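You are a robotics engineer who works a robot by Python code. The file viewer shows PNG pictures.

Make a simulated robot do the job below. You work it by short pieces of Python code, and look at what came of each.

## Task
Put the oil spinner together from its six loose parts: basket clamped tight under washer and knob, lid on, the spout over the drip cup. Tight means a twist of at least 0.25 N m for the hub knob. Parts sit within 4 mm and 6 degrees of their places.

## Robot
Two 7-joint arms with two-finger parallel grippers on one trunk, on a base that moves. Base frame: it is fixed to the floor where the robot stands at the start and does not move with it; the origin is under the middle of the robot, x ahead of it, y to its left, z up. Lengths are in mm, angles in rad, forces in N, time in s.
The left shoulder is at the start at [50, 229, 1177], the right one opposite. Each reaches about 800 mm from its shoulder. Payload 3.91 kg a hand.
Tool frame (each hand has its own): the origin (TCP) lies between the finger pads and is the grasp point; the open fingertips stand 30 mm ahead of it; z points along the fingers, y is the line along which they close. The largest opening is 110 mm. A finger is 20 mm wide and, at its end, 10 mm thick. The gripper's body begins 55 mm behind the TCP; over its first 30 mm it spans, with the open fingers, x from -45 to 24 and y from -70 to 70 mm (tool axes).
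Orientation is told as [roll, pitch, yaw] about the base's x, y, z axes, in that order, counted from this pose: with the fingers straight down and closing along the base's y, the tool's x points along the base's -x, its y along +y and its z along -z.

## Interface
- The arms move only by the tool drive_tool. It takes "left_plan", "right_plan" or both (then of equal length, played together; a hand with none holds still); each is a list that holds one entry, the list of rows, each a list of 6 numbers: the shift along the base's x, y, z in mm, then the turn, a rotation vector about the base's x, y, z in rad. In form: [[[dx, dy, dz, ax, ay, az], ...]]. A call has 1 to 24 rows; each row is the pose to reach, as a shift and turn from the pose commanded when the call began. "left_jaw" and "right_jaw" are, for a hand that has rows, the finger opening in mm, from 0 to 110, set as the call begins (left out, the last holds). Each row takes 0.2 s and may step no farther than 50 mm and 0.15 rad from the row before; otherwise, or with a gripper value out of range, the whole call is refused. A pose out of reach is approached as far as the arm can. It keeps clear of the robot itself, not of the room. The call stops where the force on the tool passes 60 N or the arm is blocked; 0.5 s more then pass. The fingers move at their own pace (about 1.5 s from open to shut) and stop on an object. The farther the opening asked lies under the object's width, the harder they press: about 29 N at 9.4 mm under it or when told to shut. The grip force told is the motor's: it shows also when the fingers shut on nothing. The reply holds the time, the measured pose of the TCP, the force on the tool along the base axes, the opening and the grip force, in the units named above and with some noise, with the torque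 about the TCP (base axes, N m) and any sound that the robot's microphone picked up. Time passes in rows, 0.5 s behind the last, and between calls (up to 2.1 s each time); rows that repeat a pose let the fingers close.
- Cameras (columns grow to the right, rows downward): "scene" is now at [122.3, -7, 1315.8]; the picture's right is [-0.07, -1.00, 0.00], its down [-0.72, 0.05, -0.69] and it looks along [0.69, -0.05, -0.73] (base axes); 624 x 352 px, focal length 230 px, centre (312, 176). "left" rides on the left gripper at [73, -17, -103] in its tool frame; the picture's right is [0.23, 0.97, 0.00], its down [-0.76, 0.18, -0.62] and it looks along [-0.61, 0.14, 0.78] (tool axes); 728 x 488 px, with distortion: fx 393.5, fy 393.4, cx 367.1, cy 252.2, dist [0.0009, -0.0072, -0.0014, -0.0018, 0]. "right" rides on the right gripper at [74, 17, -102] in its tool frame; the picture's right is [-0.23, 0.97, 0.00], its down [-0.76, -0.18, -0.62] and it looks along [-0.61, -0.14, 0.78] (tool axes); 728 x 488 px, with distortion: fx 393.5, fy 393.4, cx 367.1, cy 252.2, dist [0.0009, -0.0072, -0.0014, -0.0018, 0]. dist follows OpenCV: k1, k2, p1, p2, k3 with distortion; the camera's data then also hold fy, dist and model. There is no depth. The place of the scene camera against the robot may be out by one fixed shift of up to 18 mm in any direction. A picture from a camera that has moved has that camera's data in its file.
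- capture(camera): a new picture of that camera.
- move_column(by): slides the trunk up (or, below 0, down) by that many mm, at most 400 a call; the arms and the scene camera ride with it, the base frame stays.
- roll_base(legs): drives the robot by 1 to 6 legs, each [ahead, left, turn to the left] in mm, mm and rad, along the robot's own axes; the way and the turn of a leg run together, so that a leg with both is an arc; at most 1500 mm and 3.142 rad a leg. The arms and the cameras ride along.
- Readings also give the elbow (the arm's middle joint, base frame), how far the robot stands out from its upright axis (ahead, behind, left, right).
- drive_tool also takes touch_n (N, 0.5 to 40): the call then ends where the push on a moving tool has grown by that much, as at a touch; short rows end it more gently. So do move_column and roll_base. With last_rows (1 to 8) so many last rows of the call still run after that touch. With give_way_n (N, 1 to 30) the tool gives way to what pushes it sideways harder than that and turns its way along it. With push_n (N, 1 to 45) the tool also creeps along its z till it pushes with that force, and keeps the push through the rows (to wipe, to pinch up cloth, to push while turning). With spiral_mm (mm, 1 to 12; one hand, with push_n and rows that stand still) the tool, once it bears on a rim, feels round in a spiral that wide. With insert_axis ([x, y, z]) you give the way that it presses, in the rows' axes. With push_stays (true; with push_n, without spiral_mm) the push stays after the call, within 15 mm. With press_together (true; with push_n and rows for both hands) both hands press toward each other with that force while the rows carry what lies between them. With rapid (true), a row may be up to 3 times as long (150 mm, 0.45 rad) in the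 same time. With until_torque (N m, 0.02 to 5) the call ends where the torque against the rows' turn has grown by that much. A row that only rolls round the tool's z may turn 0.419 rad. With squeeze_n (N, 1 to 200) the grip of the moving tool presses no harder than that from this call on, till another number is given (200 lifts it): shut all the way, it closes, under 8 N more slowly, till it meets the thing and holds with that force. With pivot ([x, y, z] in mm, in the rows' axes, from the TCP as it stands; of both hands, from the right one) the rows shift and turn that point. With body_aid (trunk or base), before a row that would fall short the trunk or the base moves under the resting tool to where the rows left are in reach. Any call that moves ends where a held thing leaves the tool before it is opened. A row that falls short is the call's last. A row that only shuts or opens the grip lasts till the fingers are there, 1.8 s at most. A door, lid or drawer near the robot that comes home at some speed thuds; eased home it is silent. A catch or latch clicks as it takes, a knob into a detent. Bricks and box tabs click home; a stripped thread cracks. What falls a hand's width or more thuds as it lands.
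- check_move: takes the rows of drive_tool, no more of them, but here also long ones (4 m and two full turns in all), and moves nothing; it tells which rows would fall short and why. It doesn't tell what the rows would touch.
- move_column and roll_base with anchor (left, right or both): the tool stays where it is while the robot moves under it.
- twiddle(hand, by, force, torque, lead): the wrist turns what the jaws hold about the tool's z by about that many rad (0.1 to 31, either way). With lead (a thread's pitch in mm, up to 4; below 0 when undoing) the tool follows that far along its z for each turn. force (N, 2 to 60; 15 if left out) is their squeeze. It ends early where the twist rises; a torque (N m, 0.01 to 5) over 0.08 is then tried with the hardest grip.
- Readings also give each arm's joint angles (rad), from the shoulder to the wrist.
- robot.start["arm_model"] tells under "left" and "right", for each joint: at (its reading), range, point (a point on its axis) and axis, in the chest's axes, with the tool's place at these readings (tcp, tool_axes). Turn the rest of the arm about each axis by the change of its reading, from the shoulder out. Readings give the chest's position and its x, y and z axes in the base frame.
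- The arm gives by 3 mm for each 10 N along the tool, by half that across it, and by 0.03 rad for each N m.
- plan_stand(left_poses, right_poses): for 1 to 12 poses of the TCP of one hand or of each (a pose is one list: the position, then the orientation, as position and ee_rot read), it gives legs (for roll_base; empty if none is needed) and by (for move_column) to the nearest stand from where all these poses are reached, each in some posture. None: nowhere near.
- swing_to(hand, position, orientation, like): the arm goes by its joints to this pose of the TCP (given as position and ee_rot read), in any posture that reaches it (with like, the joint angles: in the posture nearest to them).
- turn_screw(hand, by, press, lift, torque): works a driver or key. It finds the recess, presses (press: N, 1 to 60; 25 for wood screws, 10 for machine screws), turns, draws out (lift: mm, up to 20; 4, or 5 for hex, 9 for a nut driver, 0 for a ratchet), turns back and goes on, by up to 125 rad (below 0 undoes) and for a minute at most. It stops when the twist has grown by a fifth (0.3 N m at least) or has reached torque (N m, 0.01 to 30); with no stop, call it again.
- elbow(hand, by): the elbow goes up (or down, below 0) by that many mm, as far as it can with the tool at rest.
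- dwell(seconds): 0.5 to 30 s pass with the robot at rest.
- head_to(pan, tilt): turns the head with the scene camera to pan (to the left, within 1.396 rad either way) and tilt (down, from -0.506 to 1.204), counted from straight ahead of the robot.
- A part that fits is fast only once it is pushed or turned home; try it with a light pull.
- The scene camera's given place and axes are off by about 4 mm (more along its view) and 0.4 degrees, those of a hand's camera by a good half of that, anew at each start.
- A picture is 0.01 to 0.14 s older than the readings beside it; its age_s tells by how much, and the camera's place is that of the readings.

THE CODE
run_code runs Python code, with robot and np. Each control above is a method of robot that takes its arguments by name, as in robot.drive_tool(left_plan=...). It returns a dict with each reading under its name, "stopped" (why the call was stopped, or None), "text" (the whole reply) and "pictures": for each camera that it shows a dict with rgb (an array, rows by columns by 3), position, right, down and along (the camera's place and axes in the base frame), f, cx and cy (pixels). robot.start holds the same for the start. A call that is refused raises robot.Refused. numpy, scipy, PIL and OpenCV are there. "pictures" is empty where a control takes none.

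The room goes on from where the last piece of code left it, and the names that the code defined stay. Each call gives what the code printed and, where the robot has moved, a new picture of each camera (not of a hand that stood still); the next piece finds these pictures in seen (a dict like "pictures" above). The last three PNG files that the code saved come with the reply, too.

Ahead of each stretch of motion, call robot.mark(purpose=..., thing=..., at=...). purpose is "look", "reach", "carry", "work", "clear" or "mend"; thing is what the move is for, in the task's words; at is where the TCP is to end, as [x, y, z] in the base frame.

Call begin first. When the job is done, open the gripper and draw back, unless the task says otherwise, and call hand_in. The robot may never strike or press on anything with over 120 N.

Request:
begin()

```text
The code runs in /workdir/runs/start0.
clock: 0.0
left_position: [501.4, 116.0, 1175.5]
left_ee_rot: [0.0, 0.0, -0.001]
left_force: [-1.0, -0.5, 0.5]
left_wrist_torque: [0.02, 0.03, -0.02]
left_grip_width: 109.8
left_gripper_force: 0.0
left_joint angles: [2.093, 0.424, -1.775, 1.347, 2.028, -1.698, 0.904]
left_elbow: [303.3, 337.6, 1318.4]
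right_position: [294.1, -193.8, 1180.2]
right_ee_rot: [0.0, 0.0, 0.0]
right_force: [0.5, 0.1, 0.2]
right_wrist_torque: [0.01, -0.01, 0.02]
right_grip_width: 110.0
right_gripper_force: 0.1
right_joint angles: [-0.154, 2.426, 0.696, 2.196, -0.651, 1.375, -2.229]
right_elbow: [103.7, -421.6, 1412.4]
trunk travel left (down, up): [-397.0, 106.0]
robot x, y, heading: [-0.2, -3.4, -0.001]
stands out: [549.0, 295.0, 407.0, 495.0]
chest position: [0.6, -1.3, 1176.3]
chest axes: [[1.0, 0.0, 0.0], [0.0, 1.0, 0.0], [0.0, 0.0, 1.0]]
head pan, tilt: [-0.075, 0.812]
at 0 s; pictures: scene, right, left
```

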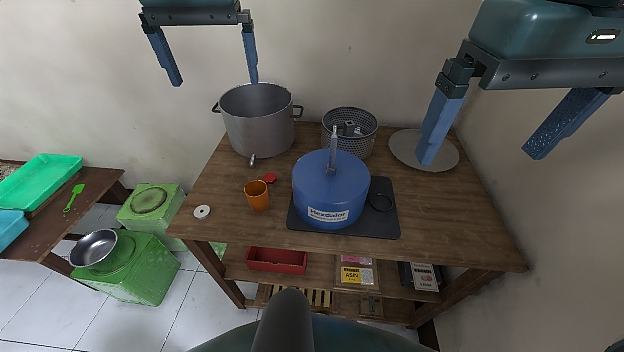

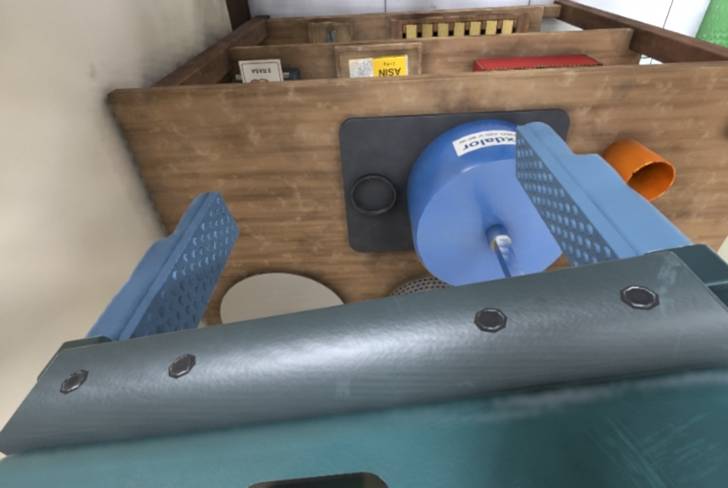

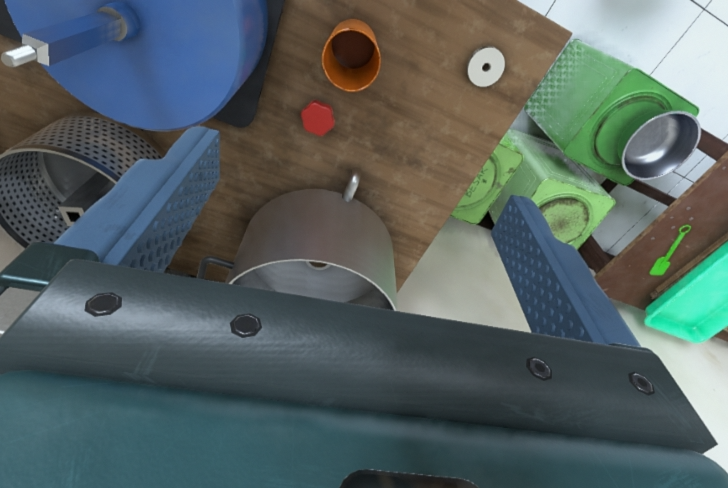

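```python
from PIL import Image
import cv2
print(robot.start.keys())
for k,p in robot.start['pictures'].items():
    print(k, {a:b for a,b in p.items() if a!='rgb'})
print(robot.start['arm_model'])
def save(p,name,box=None,s=3):
    im=Image.fromarray(np.asarray(p['rgb']).astype(np.uint8))
    if box: im=im.crop(box)
    im=im.resize((int(im.width*s),int(im.height*s)),Image.BICUBIC)
    im.save(name)
P0=robot.start['pictures']
save(P0['scene'],'a.png',(160,60,540,290),4)
save(P0['left'],'b.png',(0,0,540,330),2.5)
save(P0['right'],'c.png',(200,80,728,340),2.5)
```

```text
dict_keys(['stopped', 'text', 'clock', 'left_position', 'left_ee_rot', 'left_force', 'left_wrist_torque', 'left_grip_width', 'left_gripper_force', 'left_joint angles', 'left_elbow', 'right_position', 'right_ee_rot', 'right_force', 'right_wrist_torque', 'right_grip_width', 'right_gripper_force', 'right_joint angles', 'right_elbow', 'trunk travel left (down, up)', 'robot x, y, heading', 'stands out', 'chest position', 'chest axes', 'head pan, tilt', 'pictures', 'arm_model'])
scene {'position': array([ 122.3,   -7. , 1315.8]), 'right': array([-0.0749, -0.9972,  0.    ]), 'down': array([-0.7237,  0.0544, -0.688 ]), 'along': array([ 0.6861, -0.0515, -0.7257]), 'f': 230.2, 'cx': 312.0, 'cy': 176.0, 'age_s': 0.017}
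right {'position': array([ 220.7, -177.6, 1285.3]), 'right': array([0.2274, 0.9738, 0.0012]), 'down': array([ 0.7616, -0.1787,  0.6229]), 'along': array([ 0.6068, -0.1408, -0.7823]), 'f': 393.5, 'cx': 367.1, 'cy': 252.2, 'fy': 393.4, 'dist': array([ 0.0009, -0.0072, -0.0014, -0.0018,  0.    ]), 'model': 'radial', 'age_s': 0.028}
left {'position': array([ 428.7,  100.2, 1277.2]), 'right': array([-2.284e-01,  9.736e-01,  5.000e-04]), 'down': array([0.7617, 0.1784, 0.623 ]), 'along': array([ 0.6063,  0.1426, -0.7823]), 'f': 393.5, 'cx': 367.1, 'cy': 252.2, 'fy': 393.4, 'dist': array([ 0.0009, -0.0072, -0.0014, -0.0018,  0.    ]), 'model': 'radial', 'age_s': 0.036}
{'left': {'at': [2.09335, 0.42394, -1.7743, 1.34687, 2.0279, -1.69751, 0.90338], 'range': [[-1.15192, 2.96706], [-0.40143, 2.56563], [-2.56563, 2.56563], [0.03491, 2.51327], [-2.86234, 2.86234], [-2.00713, 2.00713], [-3.00197, 3.00197]], 'point': [[50.0, 164.6, 0.0], [50.0, 229.0, 0.0], [123.5, 267.3, 42.3], [303.9, 338.6, 141.6], [376.2, 275.8, 162.4], [501.5, 116.9, 188.2], [501.5, 116.9, 133.2]], 'axis': [[0.0, -1.0, 0.0], [-0.4991, 0.0, 0.8665], [-0.7898, -0.4113, -0.4549], [0.4168, 0.1842, -0.8901], [-0.6141, 0.779, -0.1264], [-0.7853, -0.6191, 0.0001], [0.0001, 0.0, 1.0]], 'slides': [False, False, False, False, False, False, False], 'tcp': [501.5, 116.9, -1.8], 'tool_axes': [[-1.0, -0.0002, 0.0001], [-0.0002, 1.0, 0.0], [-0.0001, 0.0, -1.0]]}, 'right': {'at': [-0.15289, 2.42513, 0.69656, 2.19615, -0.65171, 1.37514, -2.22861], 'range': [[-1.15192, 2.96706], [-0.40143, 2.56563], [-2.56563, 2.56563], [0.03491, 2.51327], [-2.86234, 2.86234], [-2.00713, 2.00713], [-3.00197, 3.00197]], 'point': [[50.0, -164.6, 0.0], [50.0, -229.0, 0.0], [60.7, -290.1, 69.3], [102.1, -422.9, 237.0], [171.1, -353.3, 234.1], [293.4,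 -194.9, 194.6], [293.4, -194.8, 139.6]], 'axis': [[0.0, -1.0, 0.0], [-0.9883, 0.0, 0.1523], [0.1149, -0.6567, 0.7453], [-0.5573, 0.5785, 0.5956], [0.5994, 0.7767, -0.1935], [-0.7916, 0.6111, 0.0007], [0.0, 0.0011, -1.0]], 'slides': [False, False, False, False, False, False, False], 'tcp': [293.4, -194.7, 4.6], 'tool_axes': [[-1.0, -0.0004, 0.0], [-0.0004, 1.0, 0.0011], [0.0, 0.0011, -1.0]]}}
at 0 s; pictures: a.png, b.png, c.png
```

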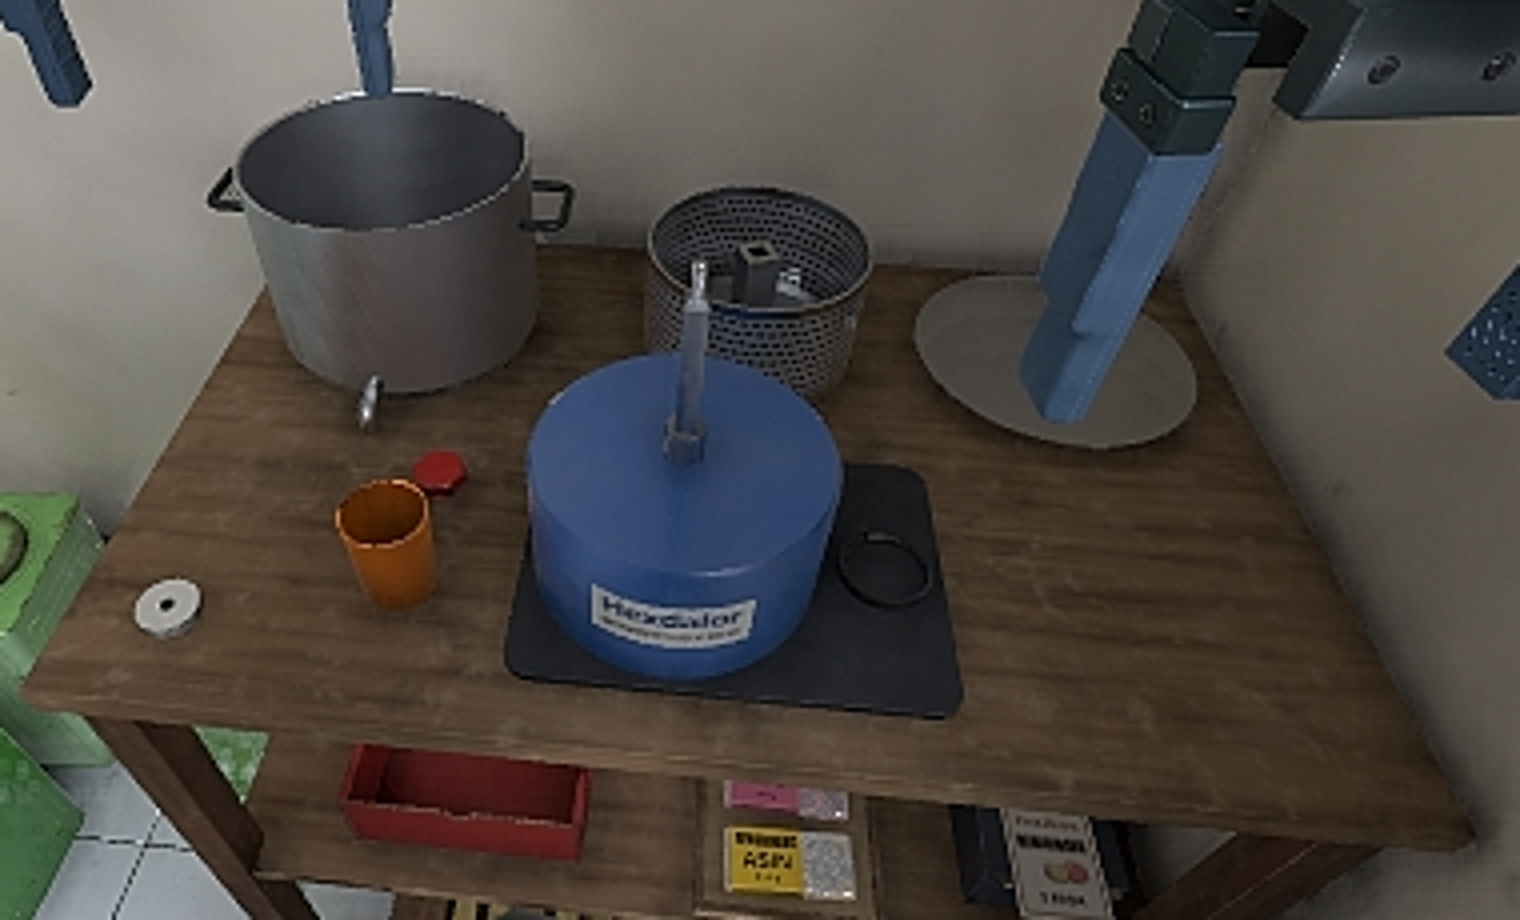

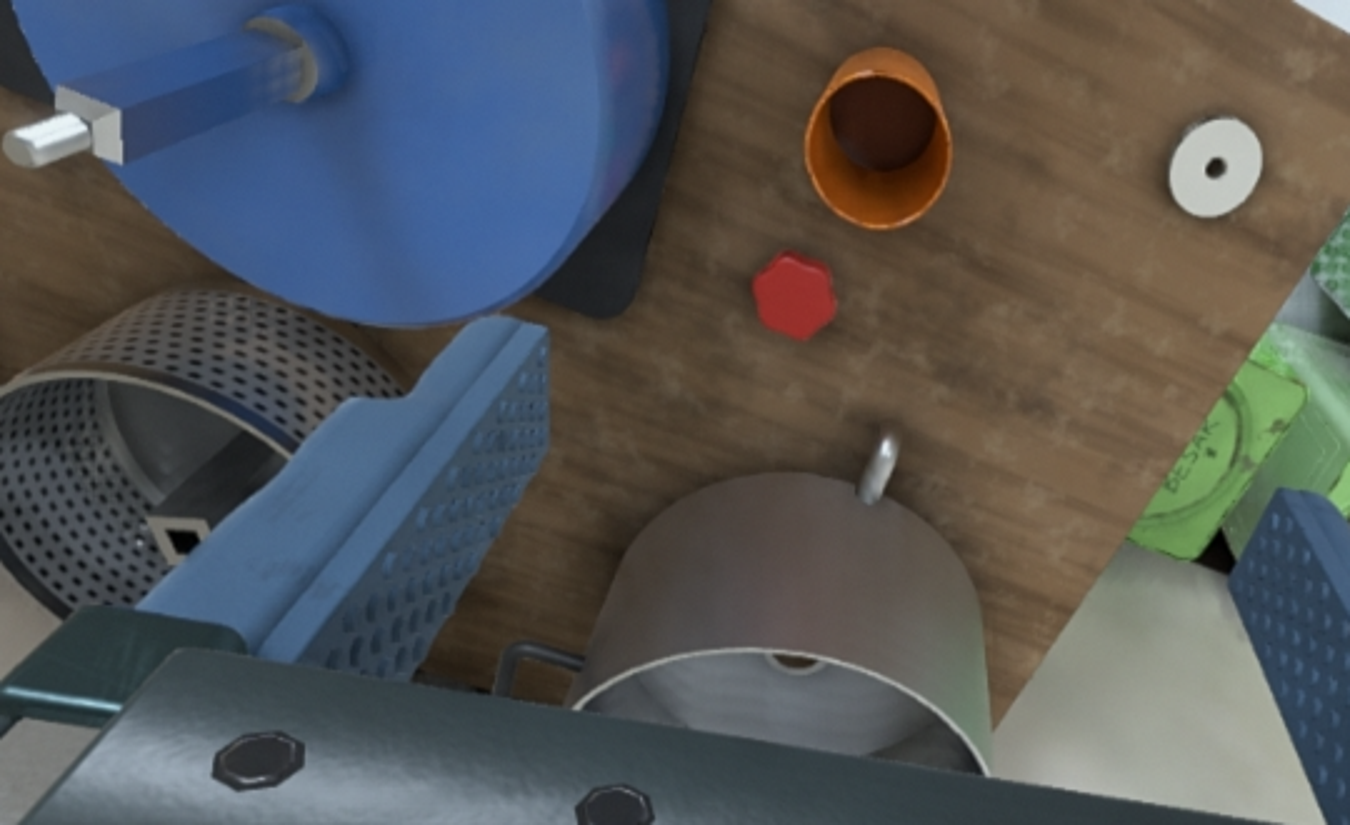

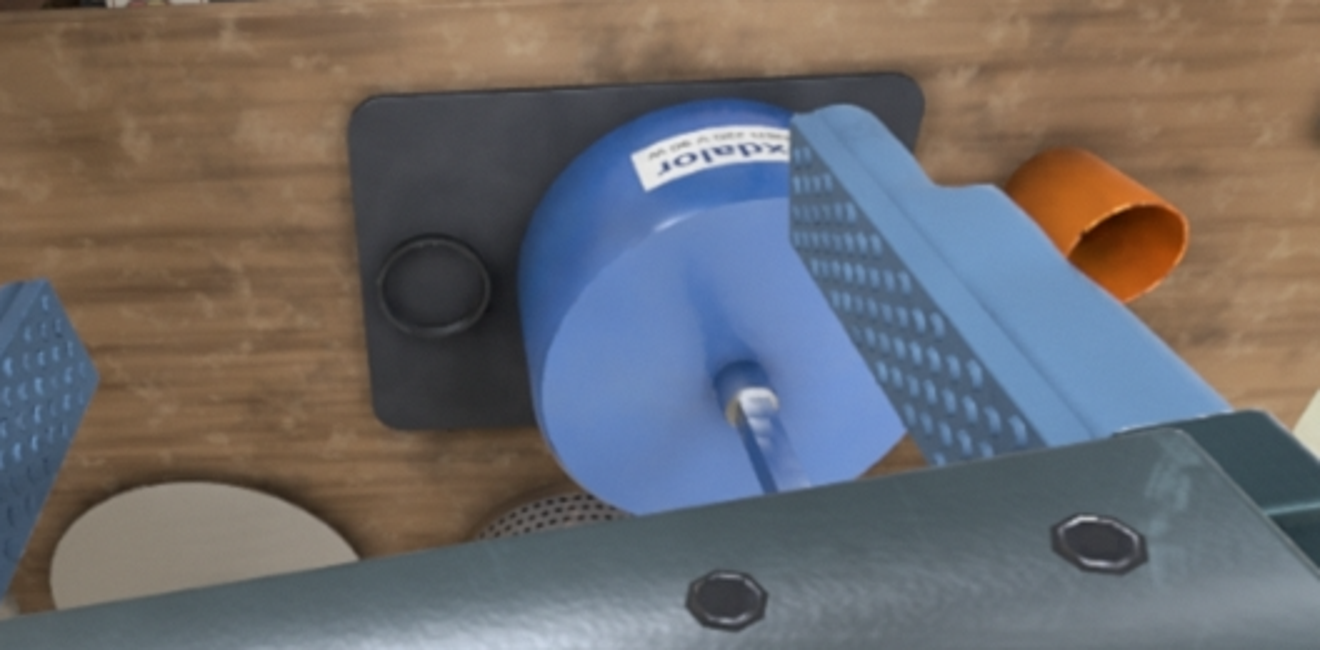

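```python
from scipy.spatial.transform import Rotation as Rot
from scipy.optimize import least_squares
from PIL import ImageDraw
def cap(cam,n=1):
    ps=[robot.capture(camera=cam)['pictures'][cam] for i in range(n)]
    p=dict(ps[-1]); p['rgb']=np.mean([np.asarray(q['rgb'],float) for q in ps],0)
    for k in ('position','right','down','along'): p[k]=np.mean([q[k] for q in ps],0)
    return p
def KD(p):
    K=np.array([[p['f'],0,p['cx']],[0,p.get('fy',p['f']),p['cy']],[0,0,1.]])
    return K,np.array(p.get('dist',np.zeros(5)),float)
def ray(p,u,v):
    K,D=KD(p)
    x,y=cv2.undistortPoints(np.array([[[u,v]]],float),K,D)[0,0]
    d=x*p['right']+y*p['down']+p['along']
    return np.array(p['position'],float),d/np.linalg.norm(d)
def proj(p,X):
    X=np.atleast_2d(np.array(X,float))-p['position']
    c=np.stack([X@p['right'],X@p['down'],X@p['along']],1)
    K,D=KD(p)
    return cv2.projectPoints(c,np.zeros(3),np.zeros(3),K,D)[0][:,0]
def onz(p,u,v,z):
    o,d=ray(p,u,v); return o+d*(z-o[2])/d[2]
def tri(*obs):
    A=np.zeros((3,3));b=np.zeros(3);L=[]
    for p,u,v in obs:
        o,d=ray(p,u,v);M=np.eye(3)-np.outer(d,d);A+=M;b+=M@o;L.append((o,M))
    X=np.linalg.solve(A,b)
    return X,[round(float(np.linalg.norm(M@(X-o))),1) for o,M in L]
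def zoom(p,name,box,s=6,pts=None,grid=10,gain=1.0,lines=None):
    a=np.clip(np.asarray(p['rgb'],float)*gain,0,255).astype(np.uint8)
    im=Image.fromarray(a).crop(box); im=im.resize((int(im.width*s),int(im.height*s)),Image.BICUBIC)
    d=ImageDraw.Draw(im)
    f=lambda u,v:((u-box[0]+.5)*s,(v-box[1]+.5)*s)
    if grid:
        for u in range((box[0]//grid+1)*grid,box[2],grid):
            x=f(u,0)[0]; d.line([x,0,x,8],fill='yellow'); d.text((x+2,8),str(u),fill='yellow')
        for v in range((box[1]//grid+1)*grid,box[3],grid):
            y=f(0,v)[1]; d.line([0,y,8,y],fill='yellow'); d.text((10,y-4),str(v),fill='yellow')
    if pts is not None:
        for u,v in pts:
            x,y=f(u,v); d.ellipse([x-1.5,y-1.5,x+1.5,y+1.5],fill='#00ff00')
    if lines is not None:
        for L in lines: d.line([f(u,v) for u,v in L],fill='#ff00ff')
    im.save(name)
np.set_printoptions(precision=2,suppress=True,linewidth=150)
r=robot.capture(camera='scene'); print(r['text'])
S0=cap('scene',5);L0=cap('left',5);R0=cap('right',5)
print(S0['position'],L0['position'],R0['position'])
zoom(S0,'a.png',(180,70,340,230),8,gain=1.4)
zoom(S0,'b.png',(280,90,470,250),8,gain=1.4)
zoom(L0,'c.png',(180,0,540,320),4,grid=20)
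```

```text
taken
[ 122.3   -7.  1315.8] [ 428.7  100.2 1277.2] [ 220.7 -177.6 1285.3]
at 0 s; pictures: a.png, b.png, c.png
```

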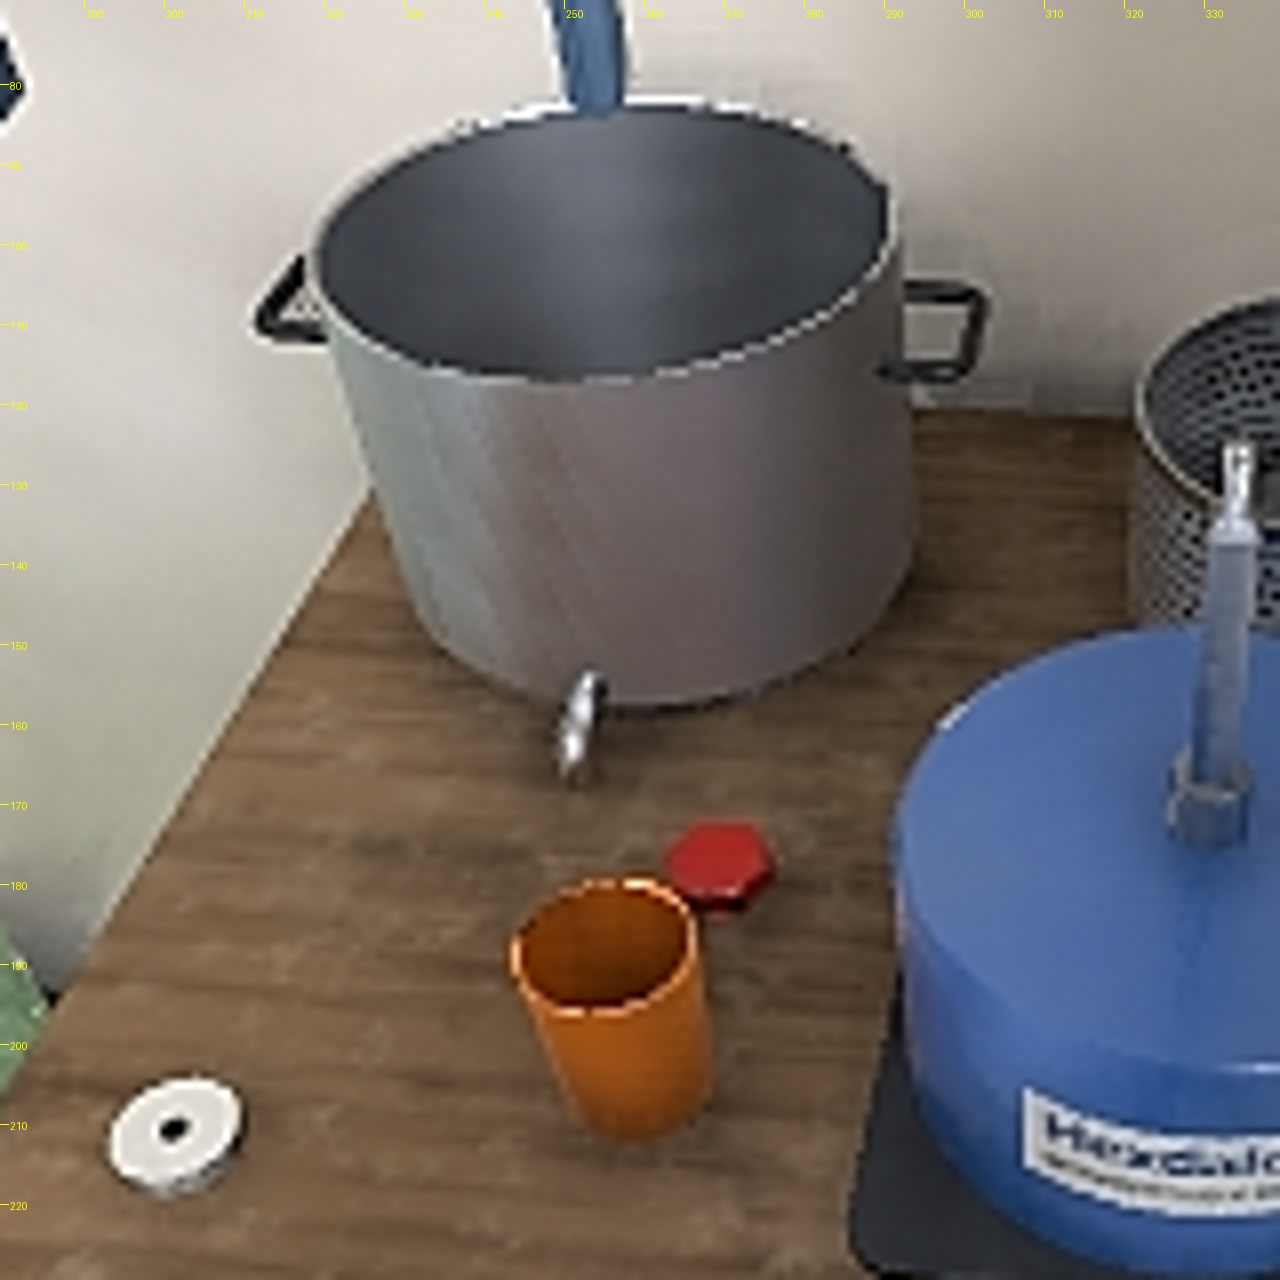

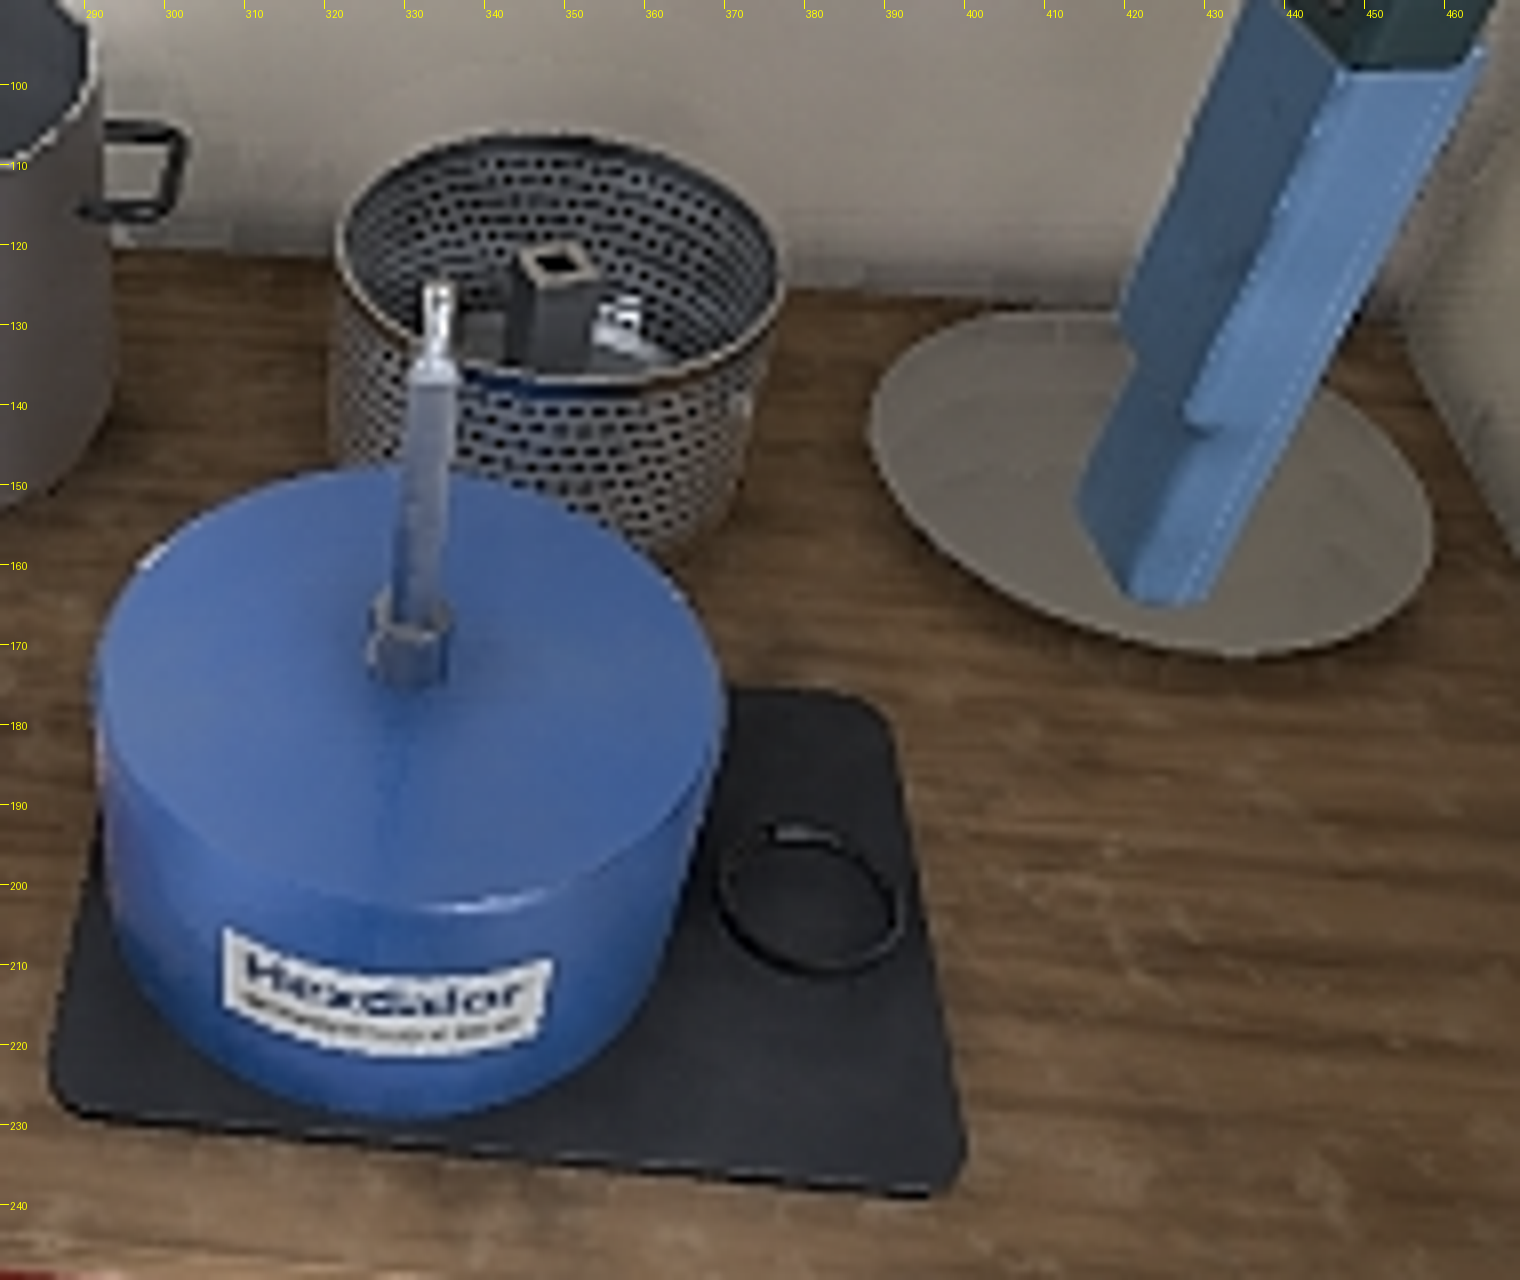

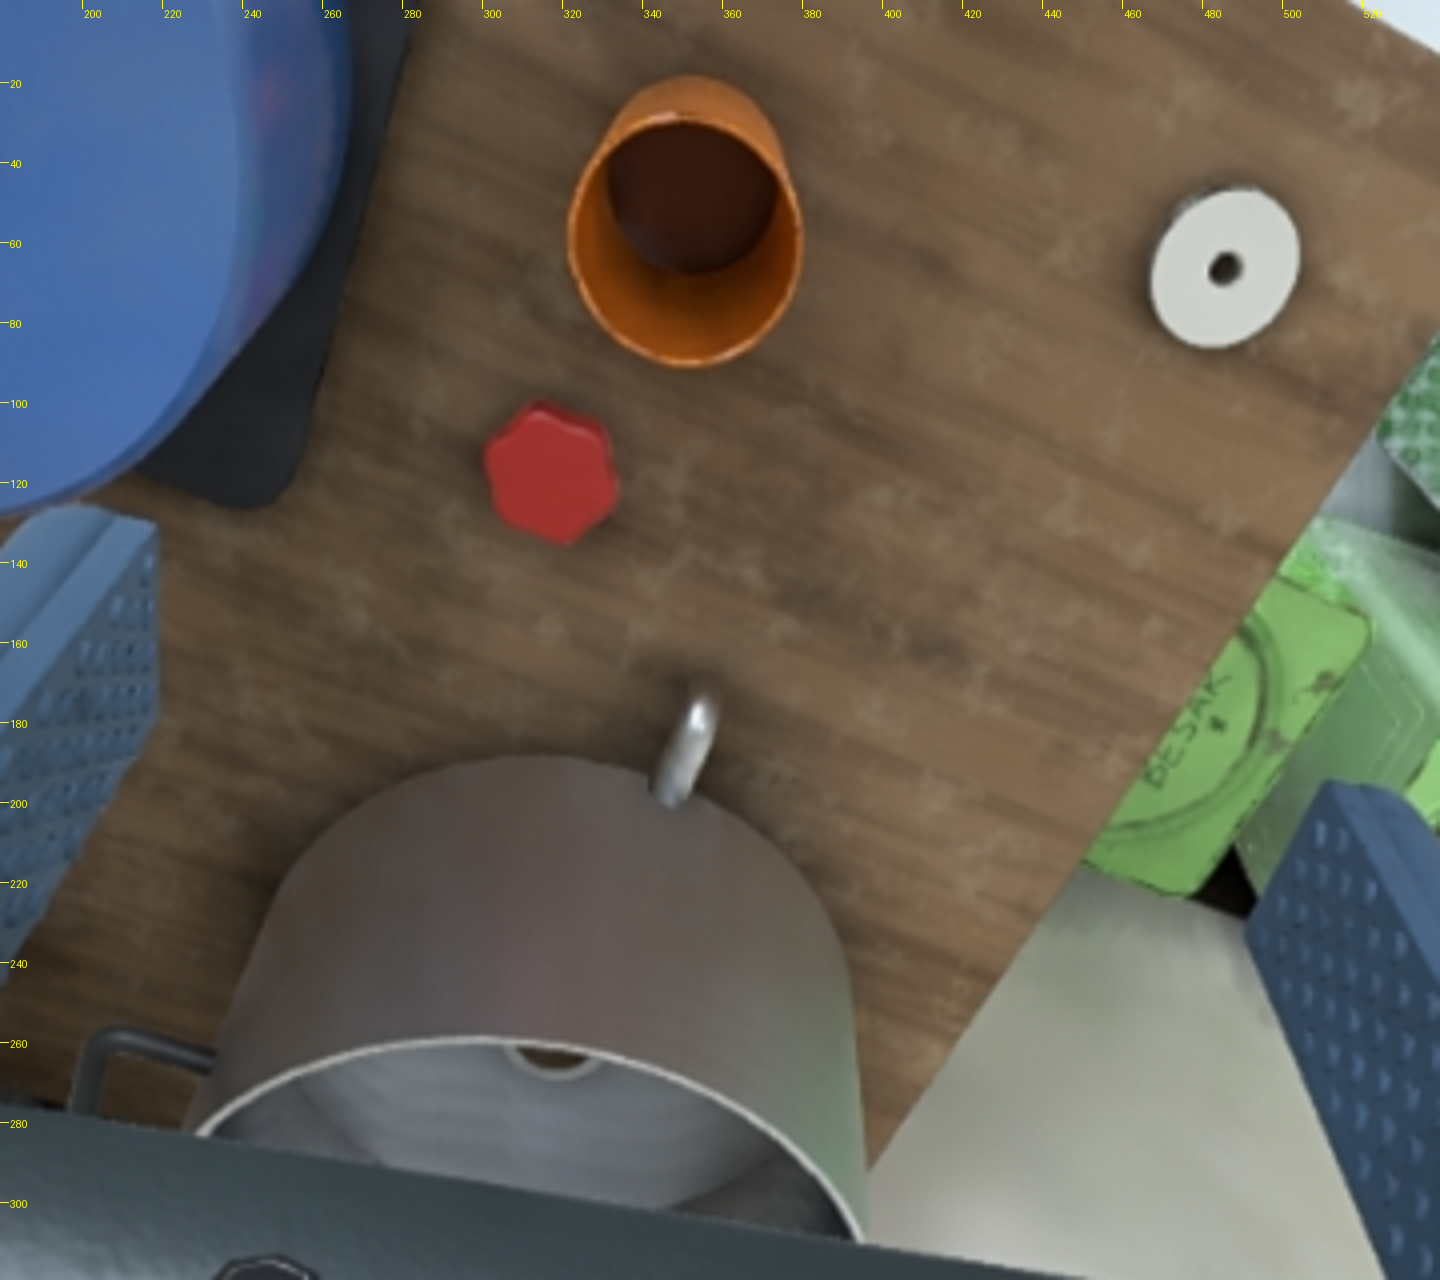

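```python
zoom(L0,'a.png',(0,0,290,260),5,grid=20,gain=1.3)
zoom(R0,'b.png',(330,90,690,310),4.5,grid=20,gain=1.2)
zoom(R0,'c.png',(80,60,400,340),4,grid=20,gain=1.2)
print('washer',tri((S0,201.2,210.6),(L0,485.8,66.6)))
print('knob',tri((S0,269.4,176.6),(L0,317.2,119)))
print('cup rim c',tri((S0,255,187.8),(L0,350.8,59.5),(R0,651,181)))
print('spout',tri((S0,251,166),(L0,355,175)))
print('shaft top',tri((S0,334.2,125.6),(L0,8.5,59)))
print('basket hub',tri((S0,349.3,122.3),(L0,73,216)))
```

```text
washer (array([507.16, 262.12, 796.35]), [4.3, 4.3])
knob (array([603.71,  82.98, 815.13]), [1.9, 1.9])
cup rim c (array([522.17, 108.29, 859.93]), [3.4, 2.1, 1.4])
spout (array([672.21, 145.36, 798.89]), [4.4, 4.4])
shaft top (array([ 525.88,  -83.51, 1038.05]), [0.7, 0.7])
basket hub (array([ 754.17, -175.94,  891.49]), [0.6, 0.6])
at 0 s; pictures: a.png, b.png, c.png
```

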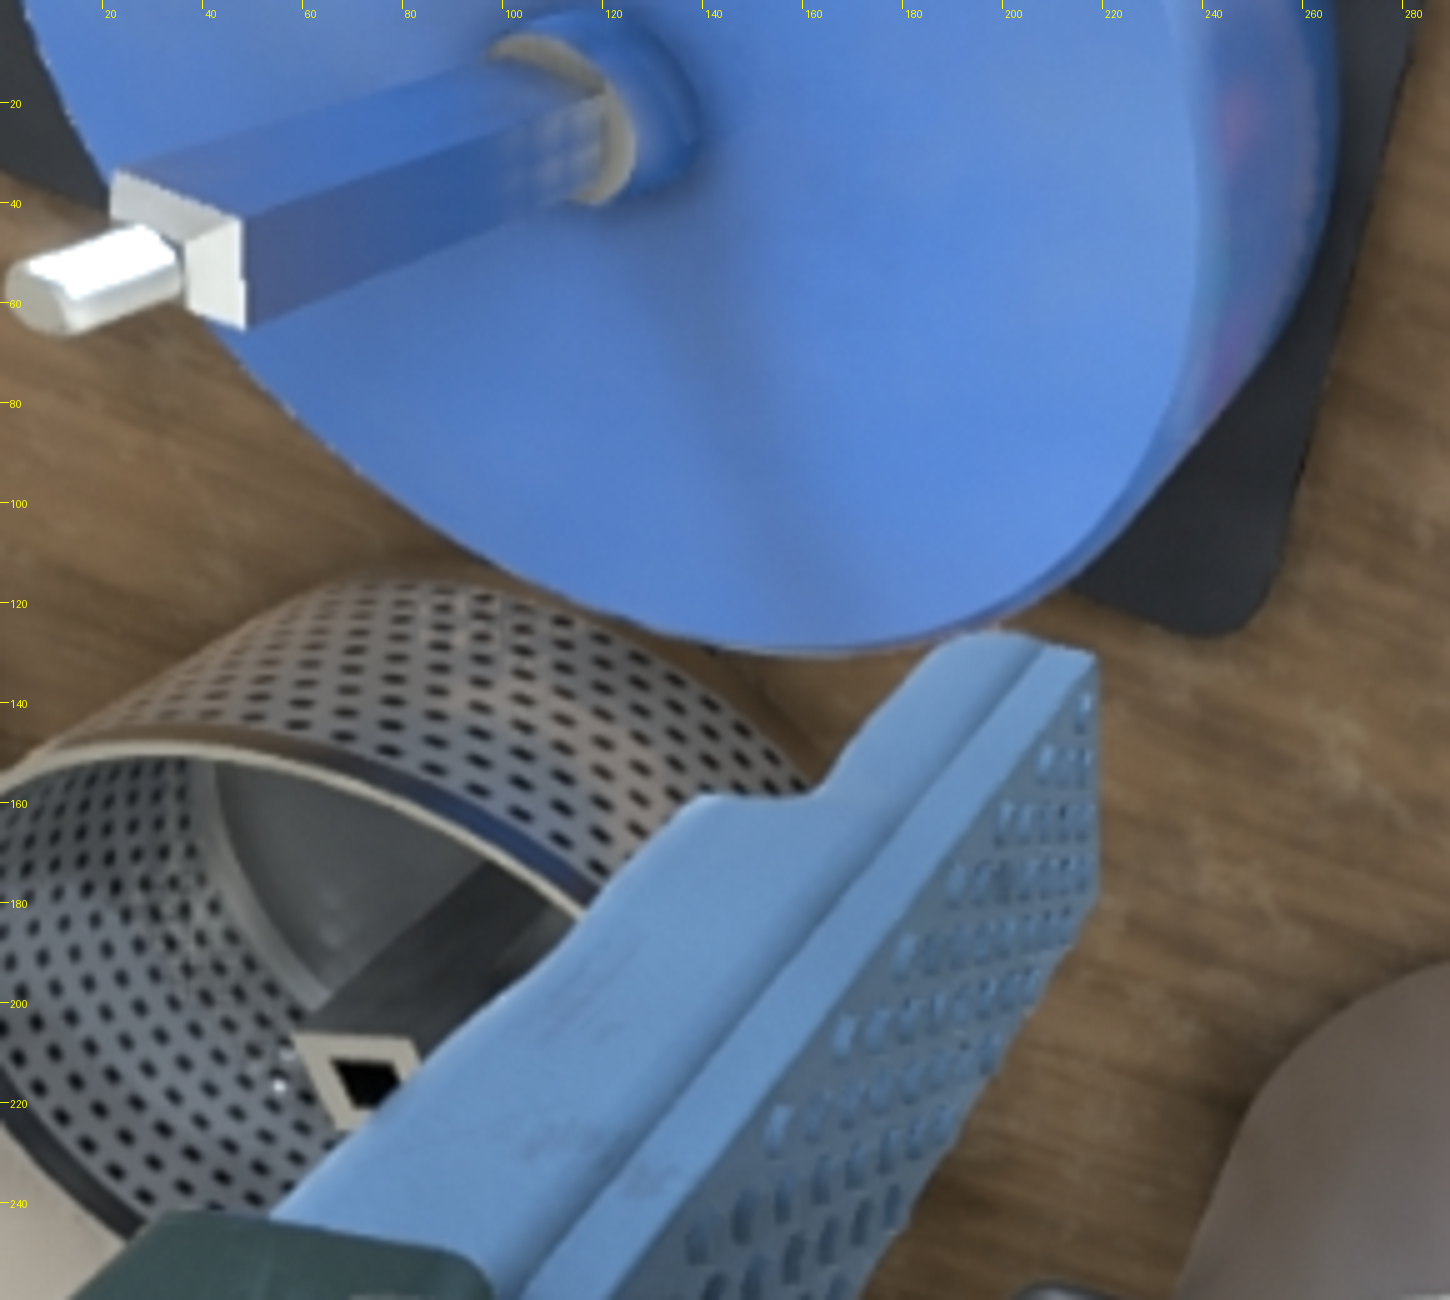

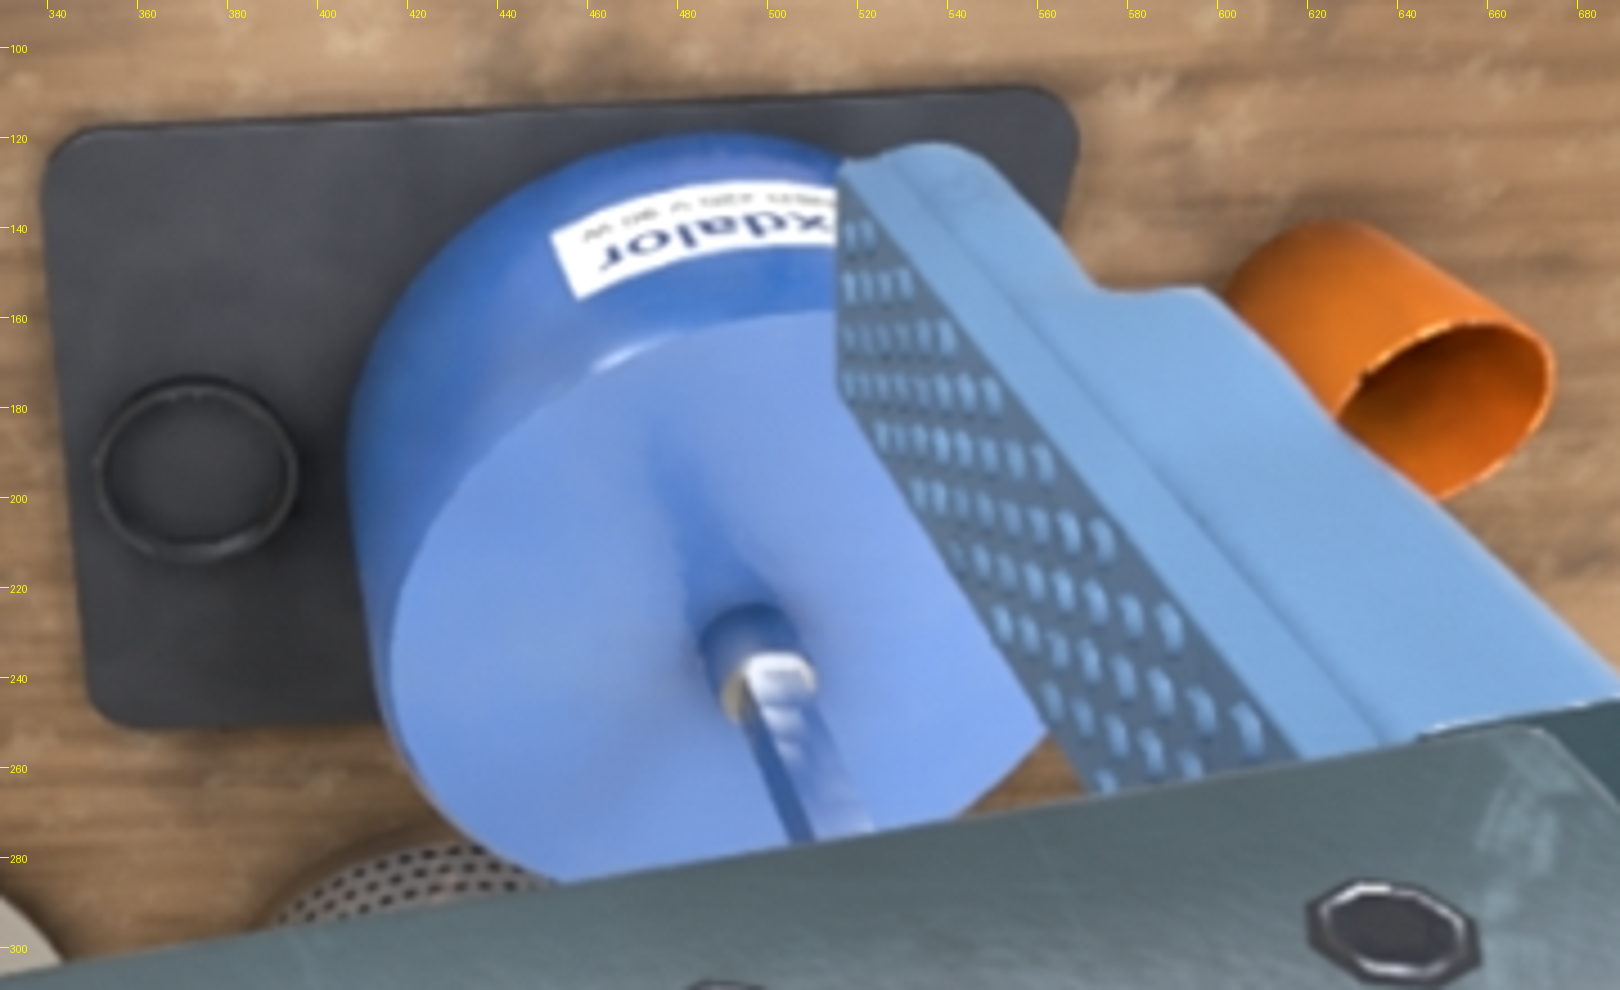

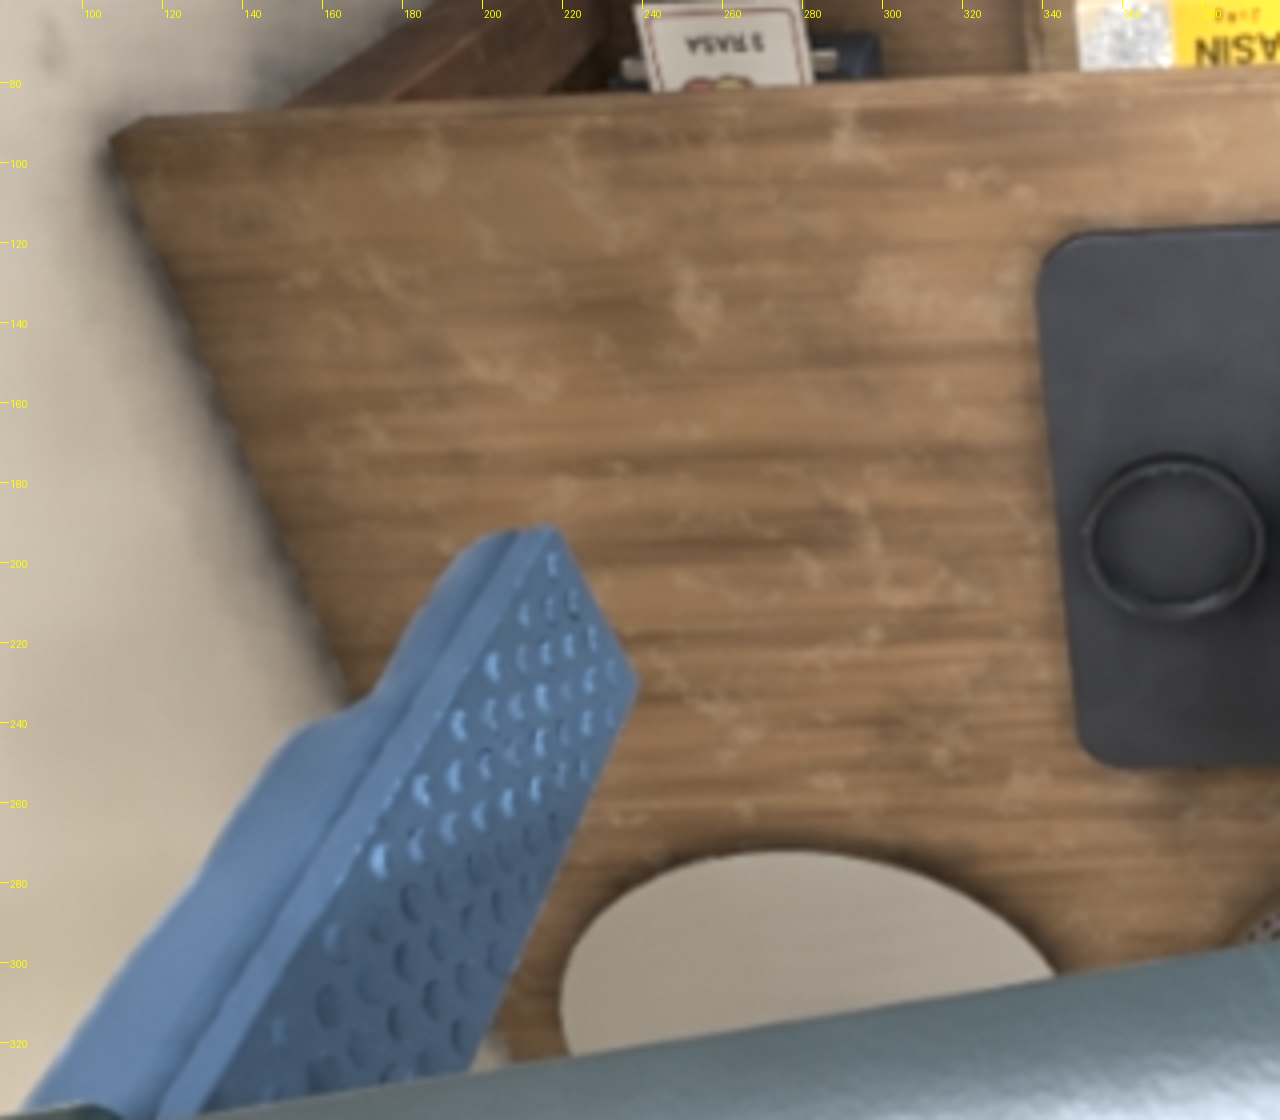

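```python
def Z(box,s,pts): return [(box[0]+x/s-.5,box[1]+y/s-.5) for x,y in pts]
sa=lambda *p:Z((180,70),8,p); sb=lambda *p:Z((280,90),8,p); lc=lambda *p:Z((180,0),4,p); la=lambda *p:Z((0,0),5,p)
rb=lambda *p:Z((330,90),4.5,p); rc=lambda *p:Z((80,60),4,p)
circ={
 'cuprim':([522,108,860,28],{'S':sa((515,960),(540,910),(630,884),(680,905),(695,940),(660,995),(590,1012),(535,998)),
     'L':lc((571,240),(600,155),(680,117),(760,150),(800,240),(770,325),(690,364),(605,325)),
     'R':rb((1345,400),(1400,345),(1470,322),(1535,340),(1552,380),(1520,450),(1445,496))}),
 'drumrim':([780,120,950,108],{'S':sa((315,268),(345,205),(470,128),(680,105),(800,125),(880,183),(893,222),(830,310),(720,360),(560,380),(420,365),(340,320)),
     'L':lc((205,1133),(300,1070),(400,1045),(480,1039),(600,1052),(720,1100),(810,1170),(858,1238))}),
 'drumbot':([780,120,790,108],{'S':sa((430,645),(490,682),(640,708),(740,697),(840,655),(900,592)),
     'L':lc((285,880),(340,815),(440,768),(540,755),(630,768),(760,830),(830,915))}),
 'basrim':([754,-176,895,88],{'S':sb((340,240),(375,185),(450,145),(540,133),(660,150),(750,205),(783,280),(745,345),(610,381),(500,372),(380,315)),
     'L':la((10,780),(80,752),(180,746),(300,763),(400,797),(500,855),(580,912))}),
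 'washer':([507,262,796,22],{'S':sa((110,1150),(135,1103),(200,1078),(243,1115),(215,1165),(155,1187)),
     'L':lc((1151,285),(1180,215),(1245,187),(1300,250),(1275,315),(1210,348))}),
 'ring':([500,-230,795,33],{'S':sb((718,890),(745,843),(795,830),(865,850),(902,910),(880,950),(825,966),(750,942)),
     'R':rb((100,470),(130,412),(195,390),(265,415),(293,475),(260,535),(195,555),(125,528))}),
 'lid':([750,-430,795,110],{'S':sb((868,425),(900,355),(1000,315),(1090,312),(1350,405),(1420,490),(1433,555),(1370,630),(1240,657),(1080,630),(950,560),(885,490)),
     'R':rc((573,1050),(561,1000),(590,925),(680,868),(790,850),(900,868),(990,915),(1050,968))}),
 'basetop':([525,-83,890,110],{'S':sb((95,690),(120,600),(200,520),(300,477),(500,475),(600,515),(690,600),(725,700)),
     'L':la((22,5),(60,90),(105,170),(250,370),(350,470),(500,570),(650,632),(800,657)),
     'R':rb((385,700),(420,775),(480,840),(550,880),(960,815),(1040,740))}),
}
pts={
 'washerhole':([507,262,796],{'S':sa((174,1129))[0],'L':lc((1225,268))[0]}),
 'shafttop':([525,-83,1038],{'S':sb((438,288))[0],'L':la((40,297))[0]}),
 'hub':([754,-176,891],{'S':sb((558,263))[0],'L':la((367,1084))[0]}),
 'lab1':([430,-120,860],{'S':sb((553,960))[0],'R':rb((578,299))[0]}),
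 'lab2':([430,-120,830],{'S':sb((538,1037))[0],'R':rb((551,234))[0]}),
 'knob':([603,83,815],{'S':sa((719,858))[0],'L':lc((551,479))[0]}),
 'collar':([525,-83,910],{'S':sb((413,615))[0],'L':la((560,118))[0],'R':rb((768,690))[0]}),
}
C0={'S':S0,'L':L0,'R':R0}
def adj(p,d):
    q=dict(p);R=Rot.from_rotvec(d[3:]).as_matrix()
    q['position']=p['position']+d[:3]
    for k in('right','down','along'): q[k]=R@p[k]
    return q
TH=np.linspace(0,2*np.pi,361)
def circle(c,th=TH): return np.stack([c[0]+c[3]*np.cos(th),c[1]+c[3]*np.sin(th),np.full(len(th),float(c[2]))],1)
def cres(p,c,uv):
    q=proj(p,circle(c));uv=np.array(uv)
    i=np.argmin(((q[None,:-1]-uv[:,None])**2).sum(2),1)
    t=q[i+1]-q[(i-1)%360];t/=np.linalg.norm(t,axis=1)[:,None]
    d=uv-q[i];return d[:,0]*t[:,1]-d[:,1]*t[:,0]
x0=np.concatenate([np.zeros(18)]+[v[0] for v in circ.values()]+[v[0] for v in pts.values()]).astype(float)
def F(x):
    C={k:adj(C0[k],x[6*i:6*i+6]*[1,1,1,1e-3,1e-3,1e-3]) for i,k in enumerate('SLR')}
    r=[x[0:3]/10,x[3:6]/5,x[6:9]/1.5,x[9:12]/3,x[12:15]/1.5,x[15:18]/3];j=18
    for k,v in circ.items():
        for c,uv in v[1].items(): r.append(cres(C[c],x[j:j+4],uv)/.6)
        j+=4
    for k,v in pts.items():
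        for c,uv in v[1].items(): r.append((proj(C[c],x[j:j+3])[0]-uv)/.6)
        j+=3
    return np.concatenate(r)
s=least_squares(F,x0,diff_step=None);x=s.x;print(s.cost,len(s.fun));print(x[:18].reshape(3,6));j=18
for k in circ: print(k,x[j:j+4]);j+=4
for k in pts: print(k,x[j:j+3]);j+=3
dS=x[:6]*[1,1,1,1e-3,1e-3,1e-3]
S0a=adj(S0,dS)
```

```text
20.238981263009006 192
[[ 4.02 -1.95 -7.38 -1.    0.54 -4.62]
 [-0.    0.1   1.43 -0.99  0.09  0.6 ]
 [-0.09 -0.06 -1.27 -2.08  1.73  1.01]]
cuprim [525.04 106.4  854.07  28.3 ]
drumrim [820.88 115.41 947.91 112.13]
drumbot [825.51 115.88 791.22 116.31]
basrim [ 766.81 -184.99  884.89   90.03]
washer [510.   260.52 789.01  21.41]
ring [ 505.97 -235.53  784.36   30.92]
lid [ 748.59 -465.11  766.22  122.94]
basetop [528.65 -88.23 890.36  98.55]
washerhole [509.12 259.59 791.74]
shafttop [ 528.42  -88.54 1032.8 ]
hub [ 764.9  -184.46  880.4 ]
lab1 [ 433.85 -120.43  860.84]
lab2 [ 433.59 -120.47  820.14]
knob [609.68  80.61 803.82]
collar [528.16 -88.53 914.17]
at 0 s; pictures: none, as the robot has not moved
```

```python
for n,p,u,v in [('NR',R0,107,95),('NR',S0a,528,267),('NL',L0,572,33),('NL',S0a,165,232),('nearR',R0,400,81),('nearR2',R0,720,66),('far',S0a,296,120.5),('far',S0a,450,129),('leftedge',L0,397,290)]:
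    print(n,onz(p,u,v,780))
zoom(S0,'a.png',(140,200,560,352),3.5,gain=1.8,grid=20)
zoom(R0,'b.png',(180,0,728,110),2.8,gain=1.4,grid=20)
import inspect
print([m for m in dir(robot) if not m.startswith('_')])
for nm,kw in [('drum near',dict(left_poses=[[712,137,925,0,0,1.37]])),('drum near-',dict(left_poses=[[712,137,925,0,0,-1.77]])),('basket',dict(right_poses=[[765,-184,870,0,0,0]])),('lid',dict(right_poses=[[735,-450,815,0,0,0]]))]:
    print(nm,robot.plan_stand(**kw))
```

```text
NR [ 296.03 -526.19  780.  ]
NR [ 298.45 -522.17  780.  ]
NL [456.04 343.31 780.  ]
NL [457.42 342.78 780.  ]
nearR [ 362.24 -168.7   780.  ]
nearR2 [431.88 210.28 780.  ]
far [942.58  -8.83 780.  ]
far [ 835.93 -609.32  780.  ]
leftedge [884.48 261.12 780.  ]
['Refused', 'start']
drum near {'stopped': None, 'text': 'legs: [[75.0, 0.0, 0.0], [0.0, 0.0, -0.524]]\nby: 0.0', 'legs': [[75.0, 0.0, 0.0], [0.0, 0.0, -0.524]], 'by': 0.0, 'pictures': {}}
drum near- {'stopped': None, 'text': 'legs: [[75.0, 0.0, 0.0], [0.0, 0.0, -0.524]]\nby: 0.0', 'legs': [[75.0, 0.0, 0.0], [0.0, 0.0, -0.524]], 'by': 0.0, 'pictures': {}}
basket {'stopped': None, 'text': 'legs: [[75.0, -75.0, 0.0], [0.0, 0.0, 1.047]]\nby: 0.0', 'legs': [[75.0, -75.0, 0.0], [0.0, 0.0, 1.047]], 'by': 0.0, 'pictures': {}}
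lid {'stopped': None, 'text': 'legs: [[75.0, -75.0, 0.0], [0.0, 0.0, 0.524]]\nby: -100.0', 'legs': [[75.0, -75.0, 0.0], [0.0, 0.0, 0.524]], 'by': -100.0, 'pictures': {}}
at 0 s; pictures: scene, a.png, b.png
```

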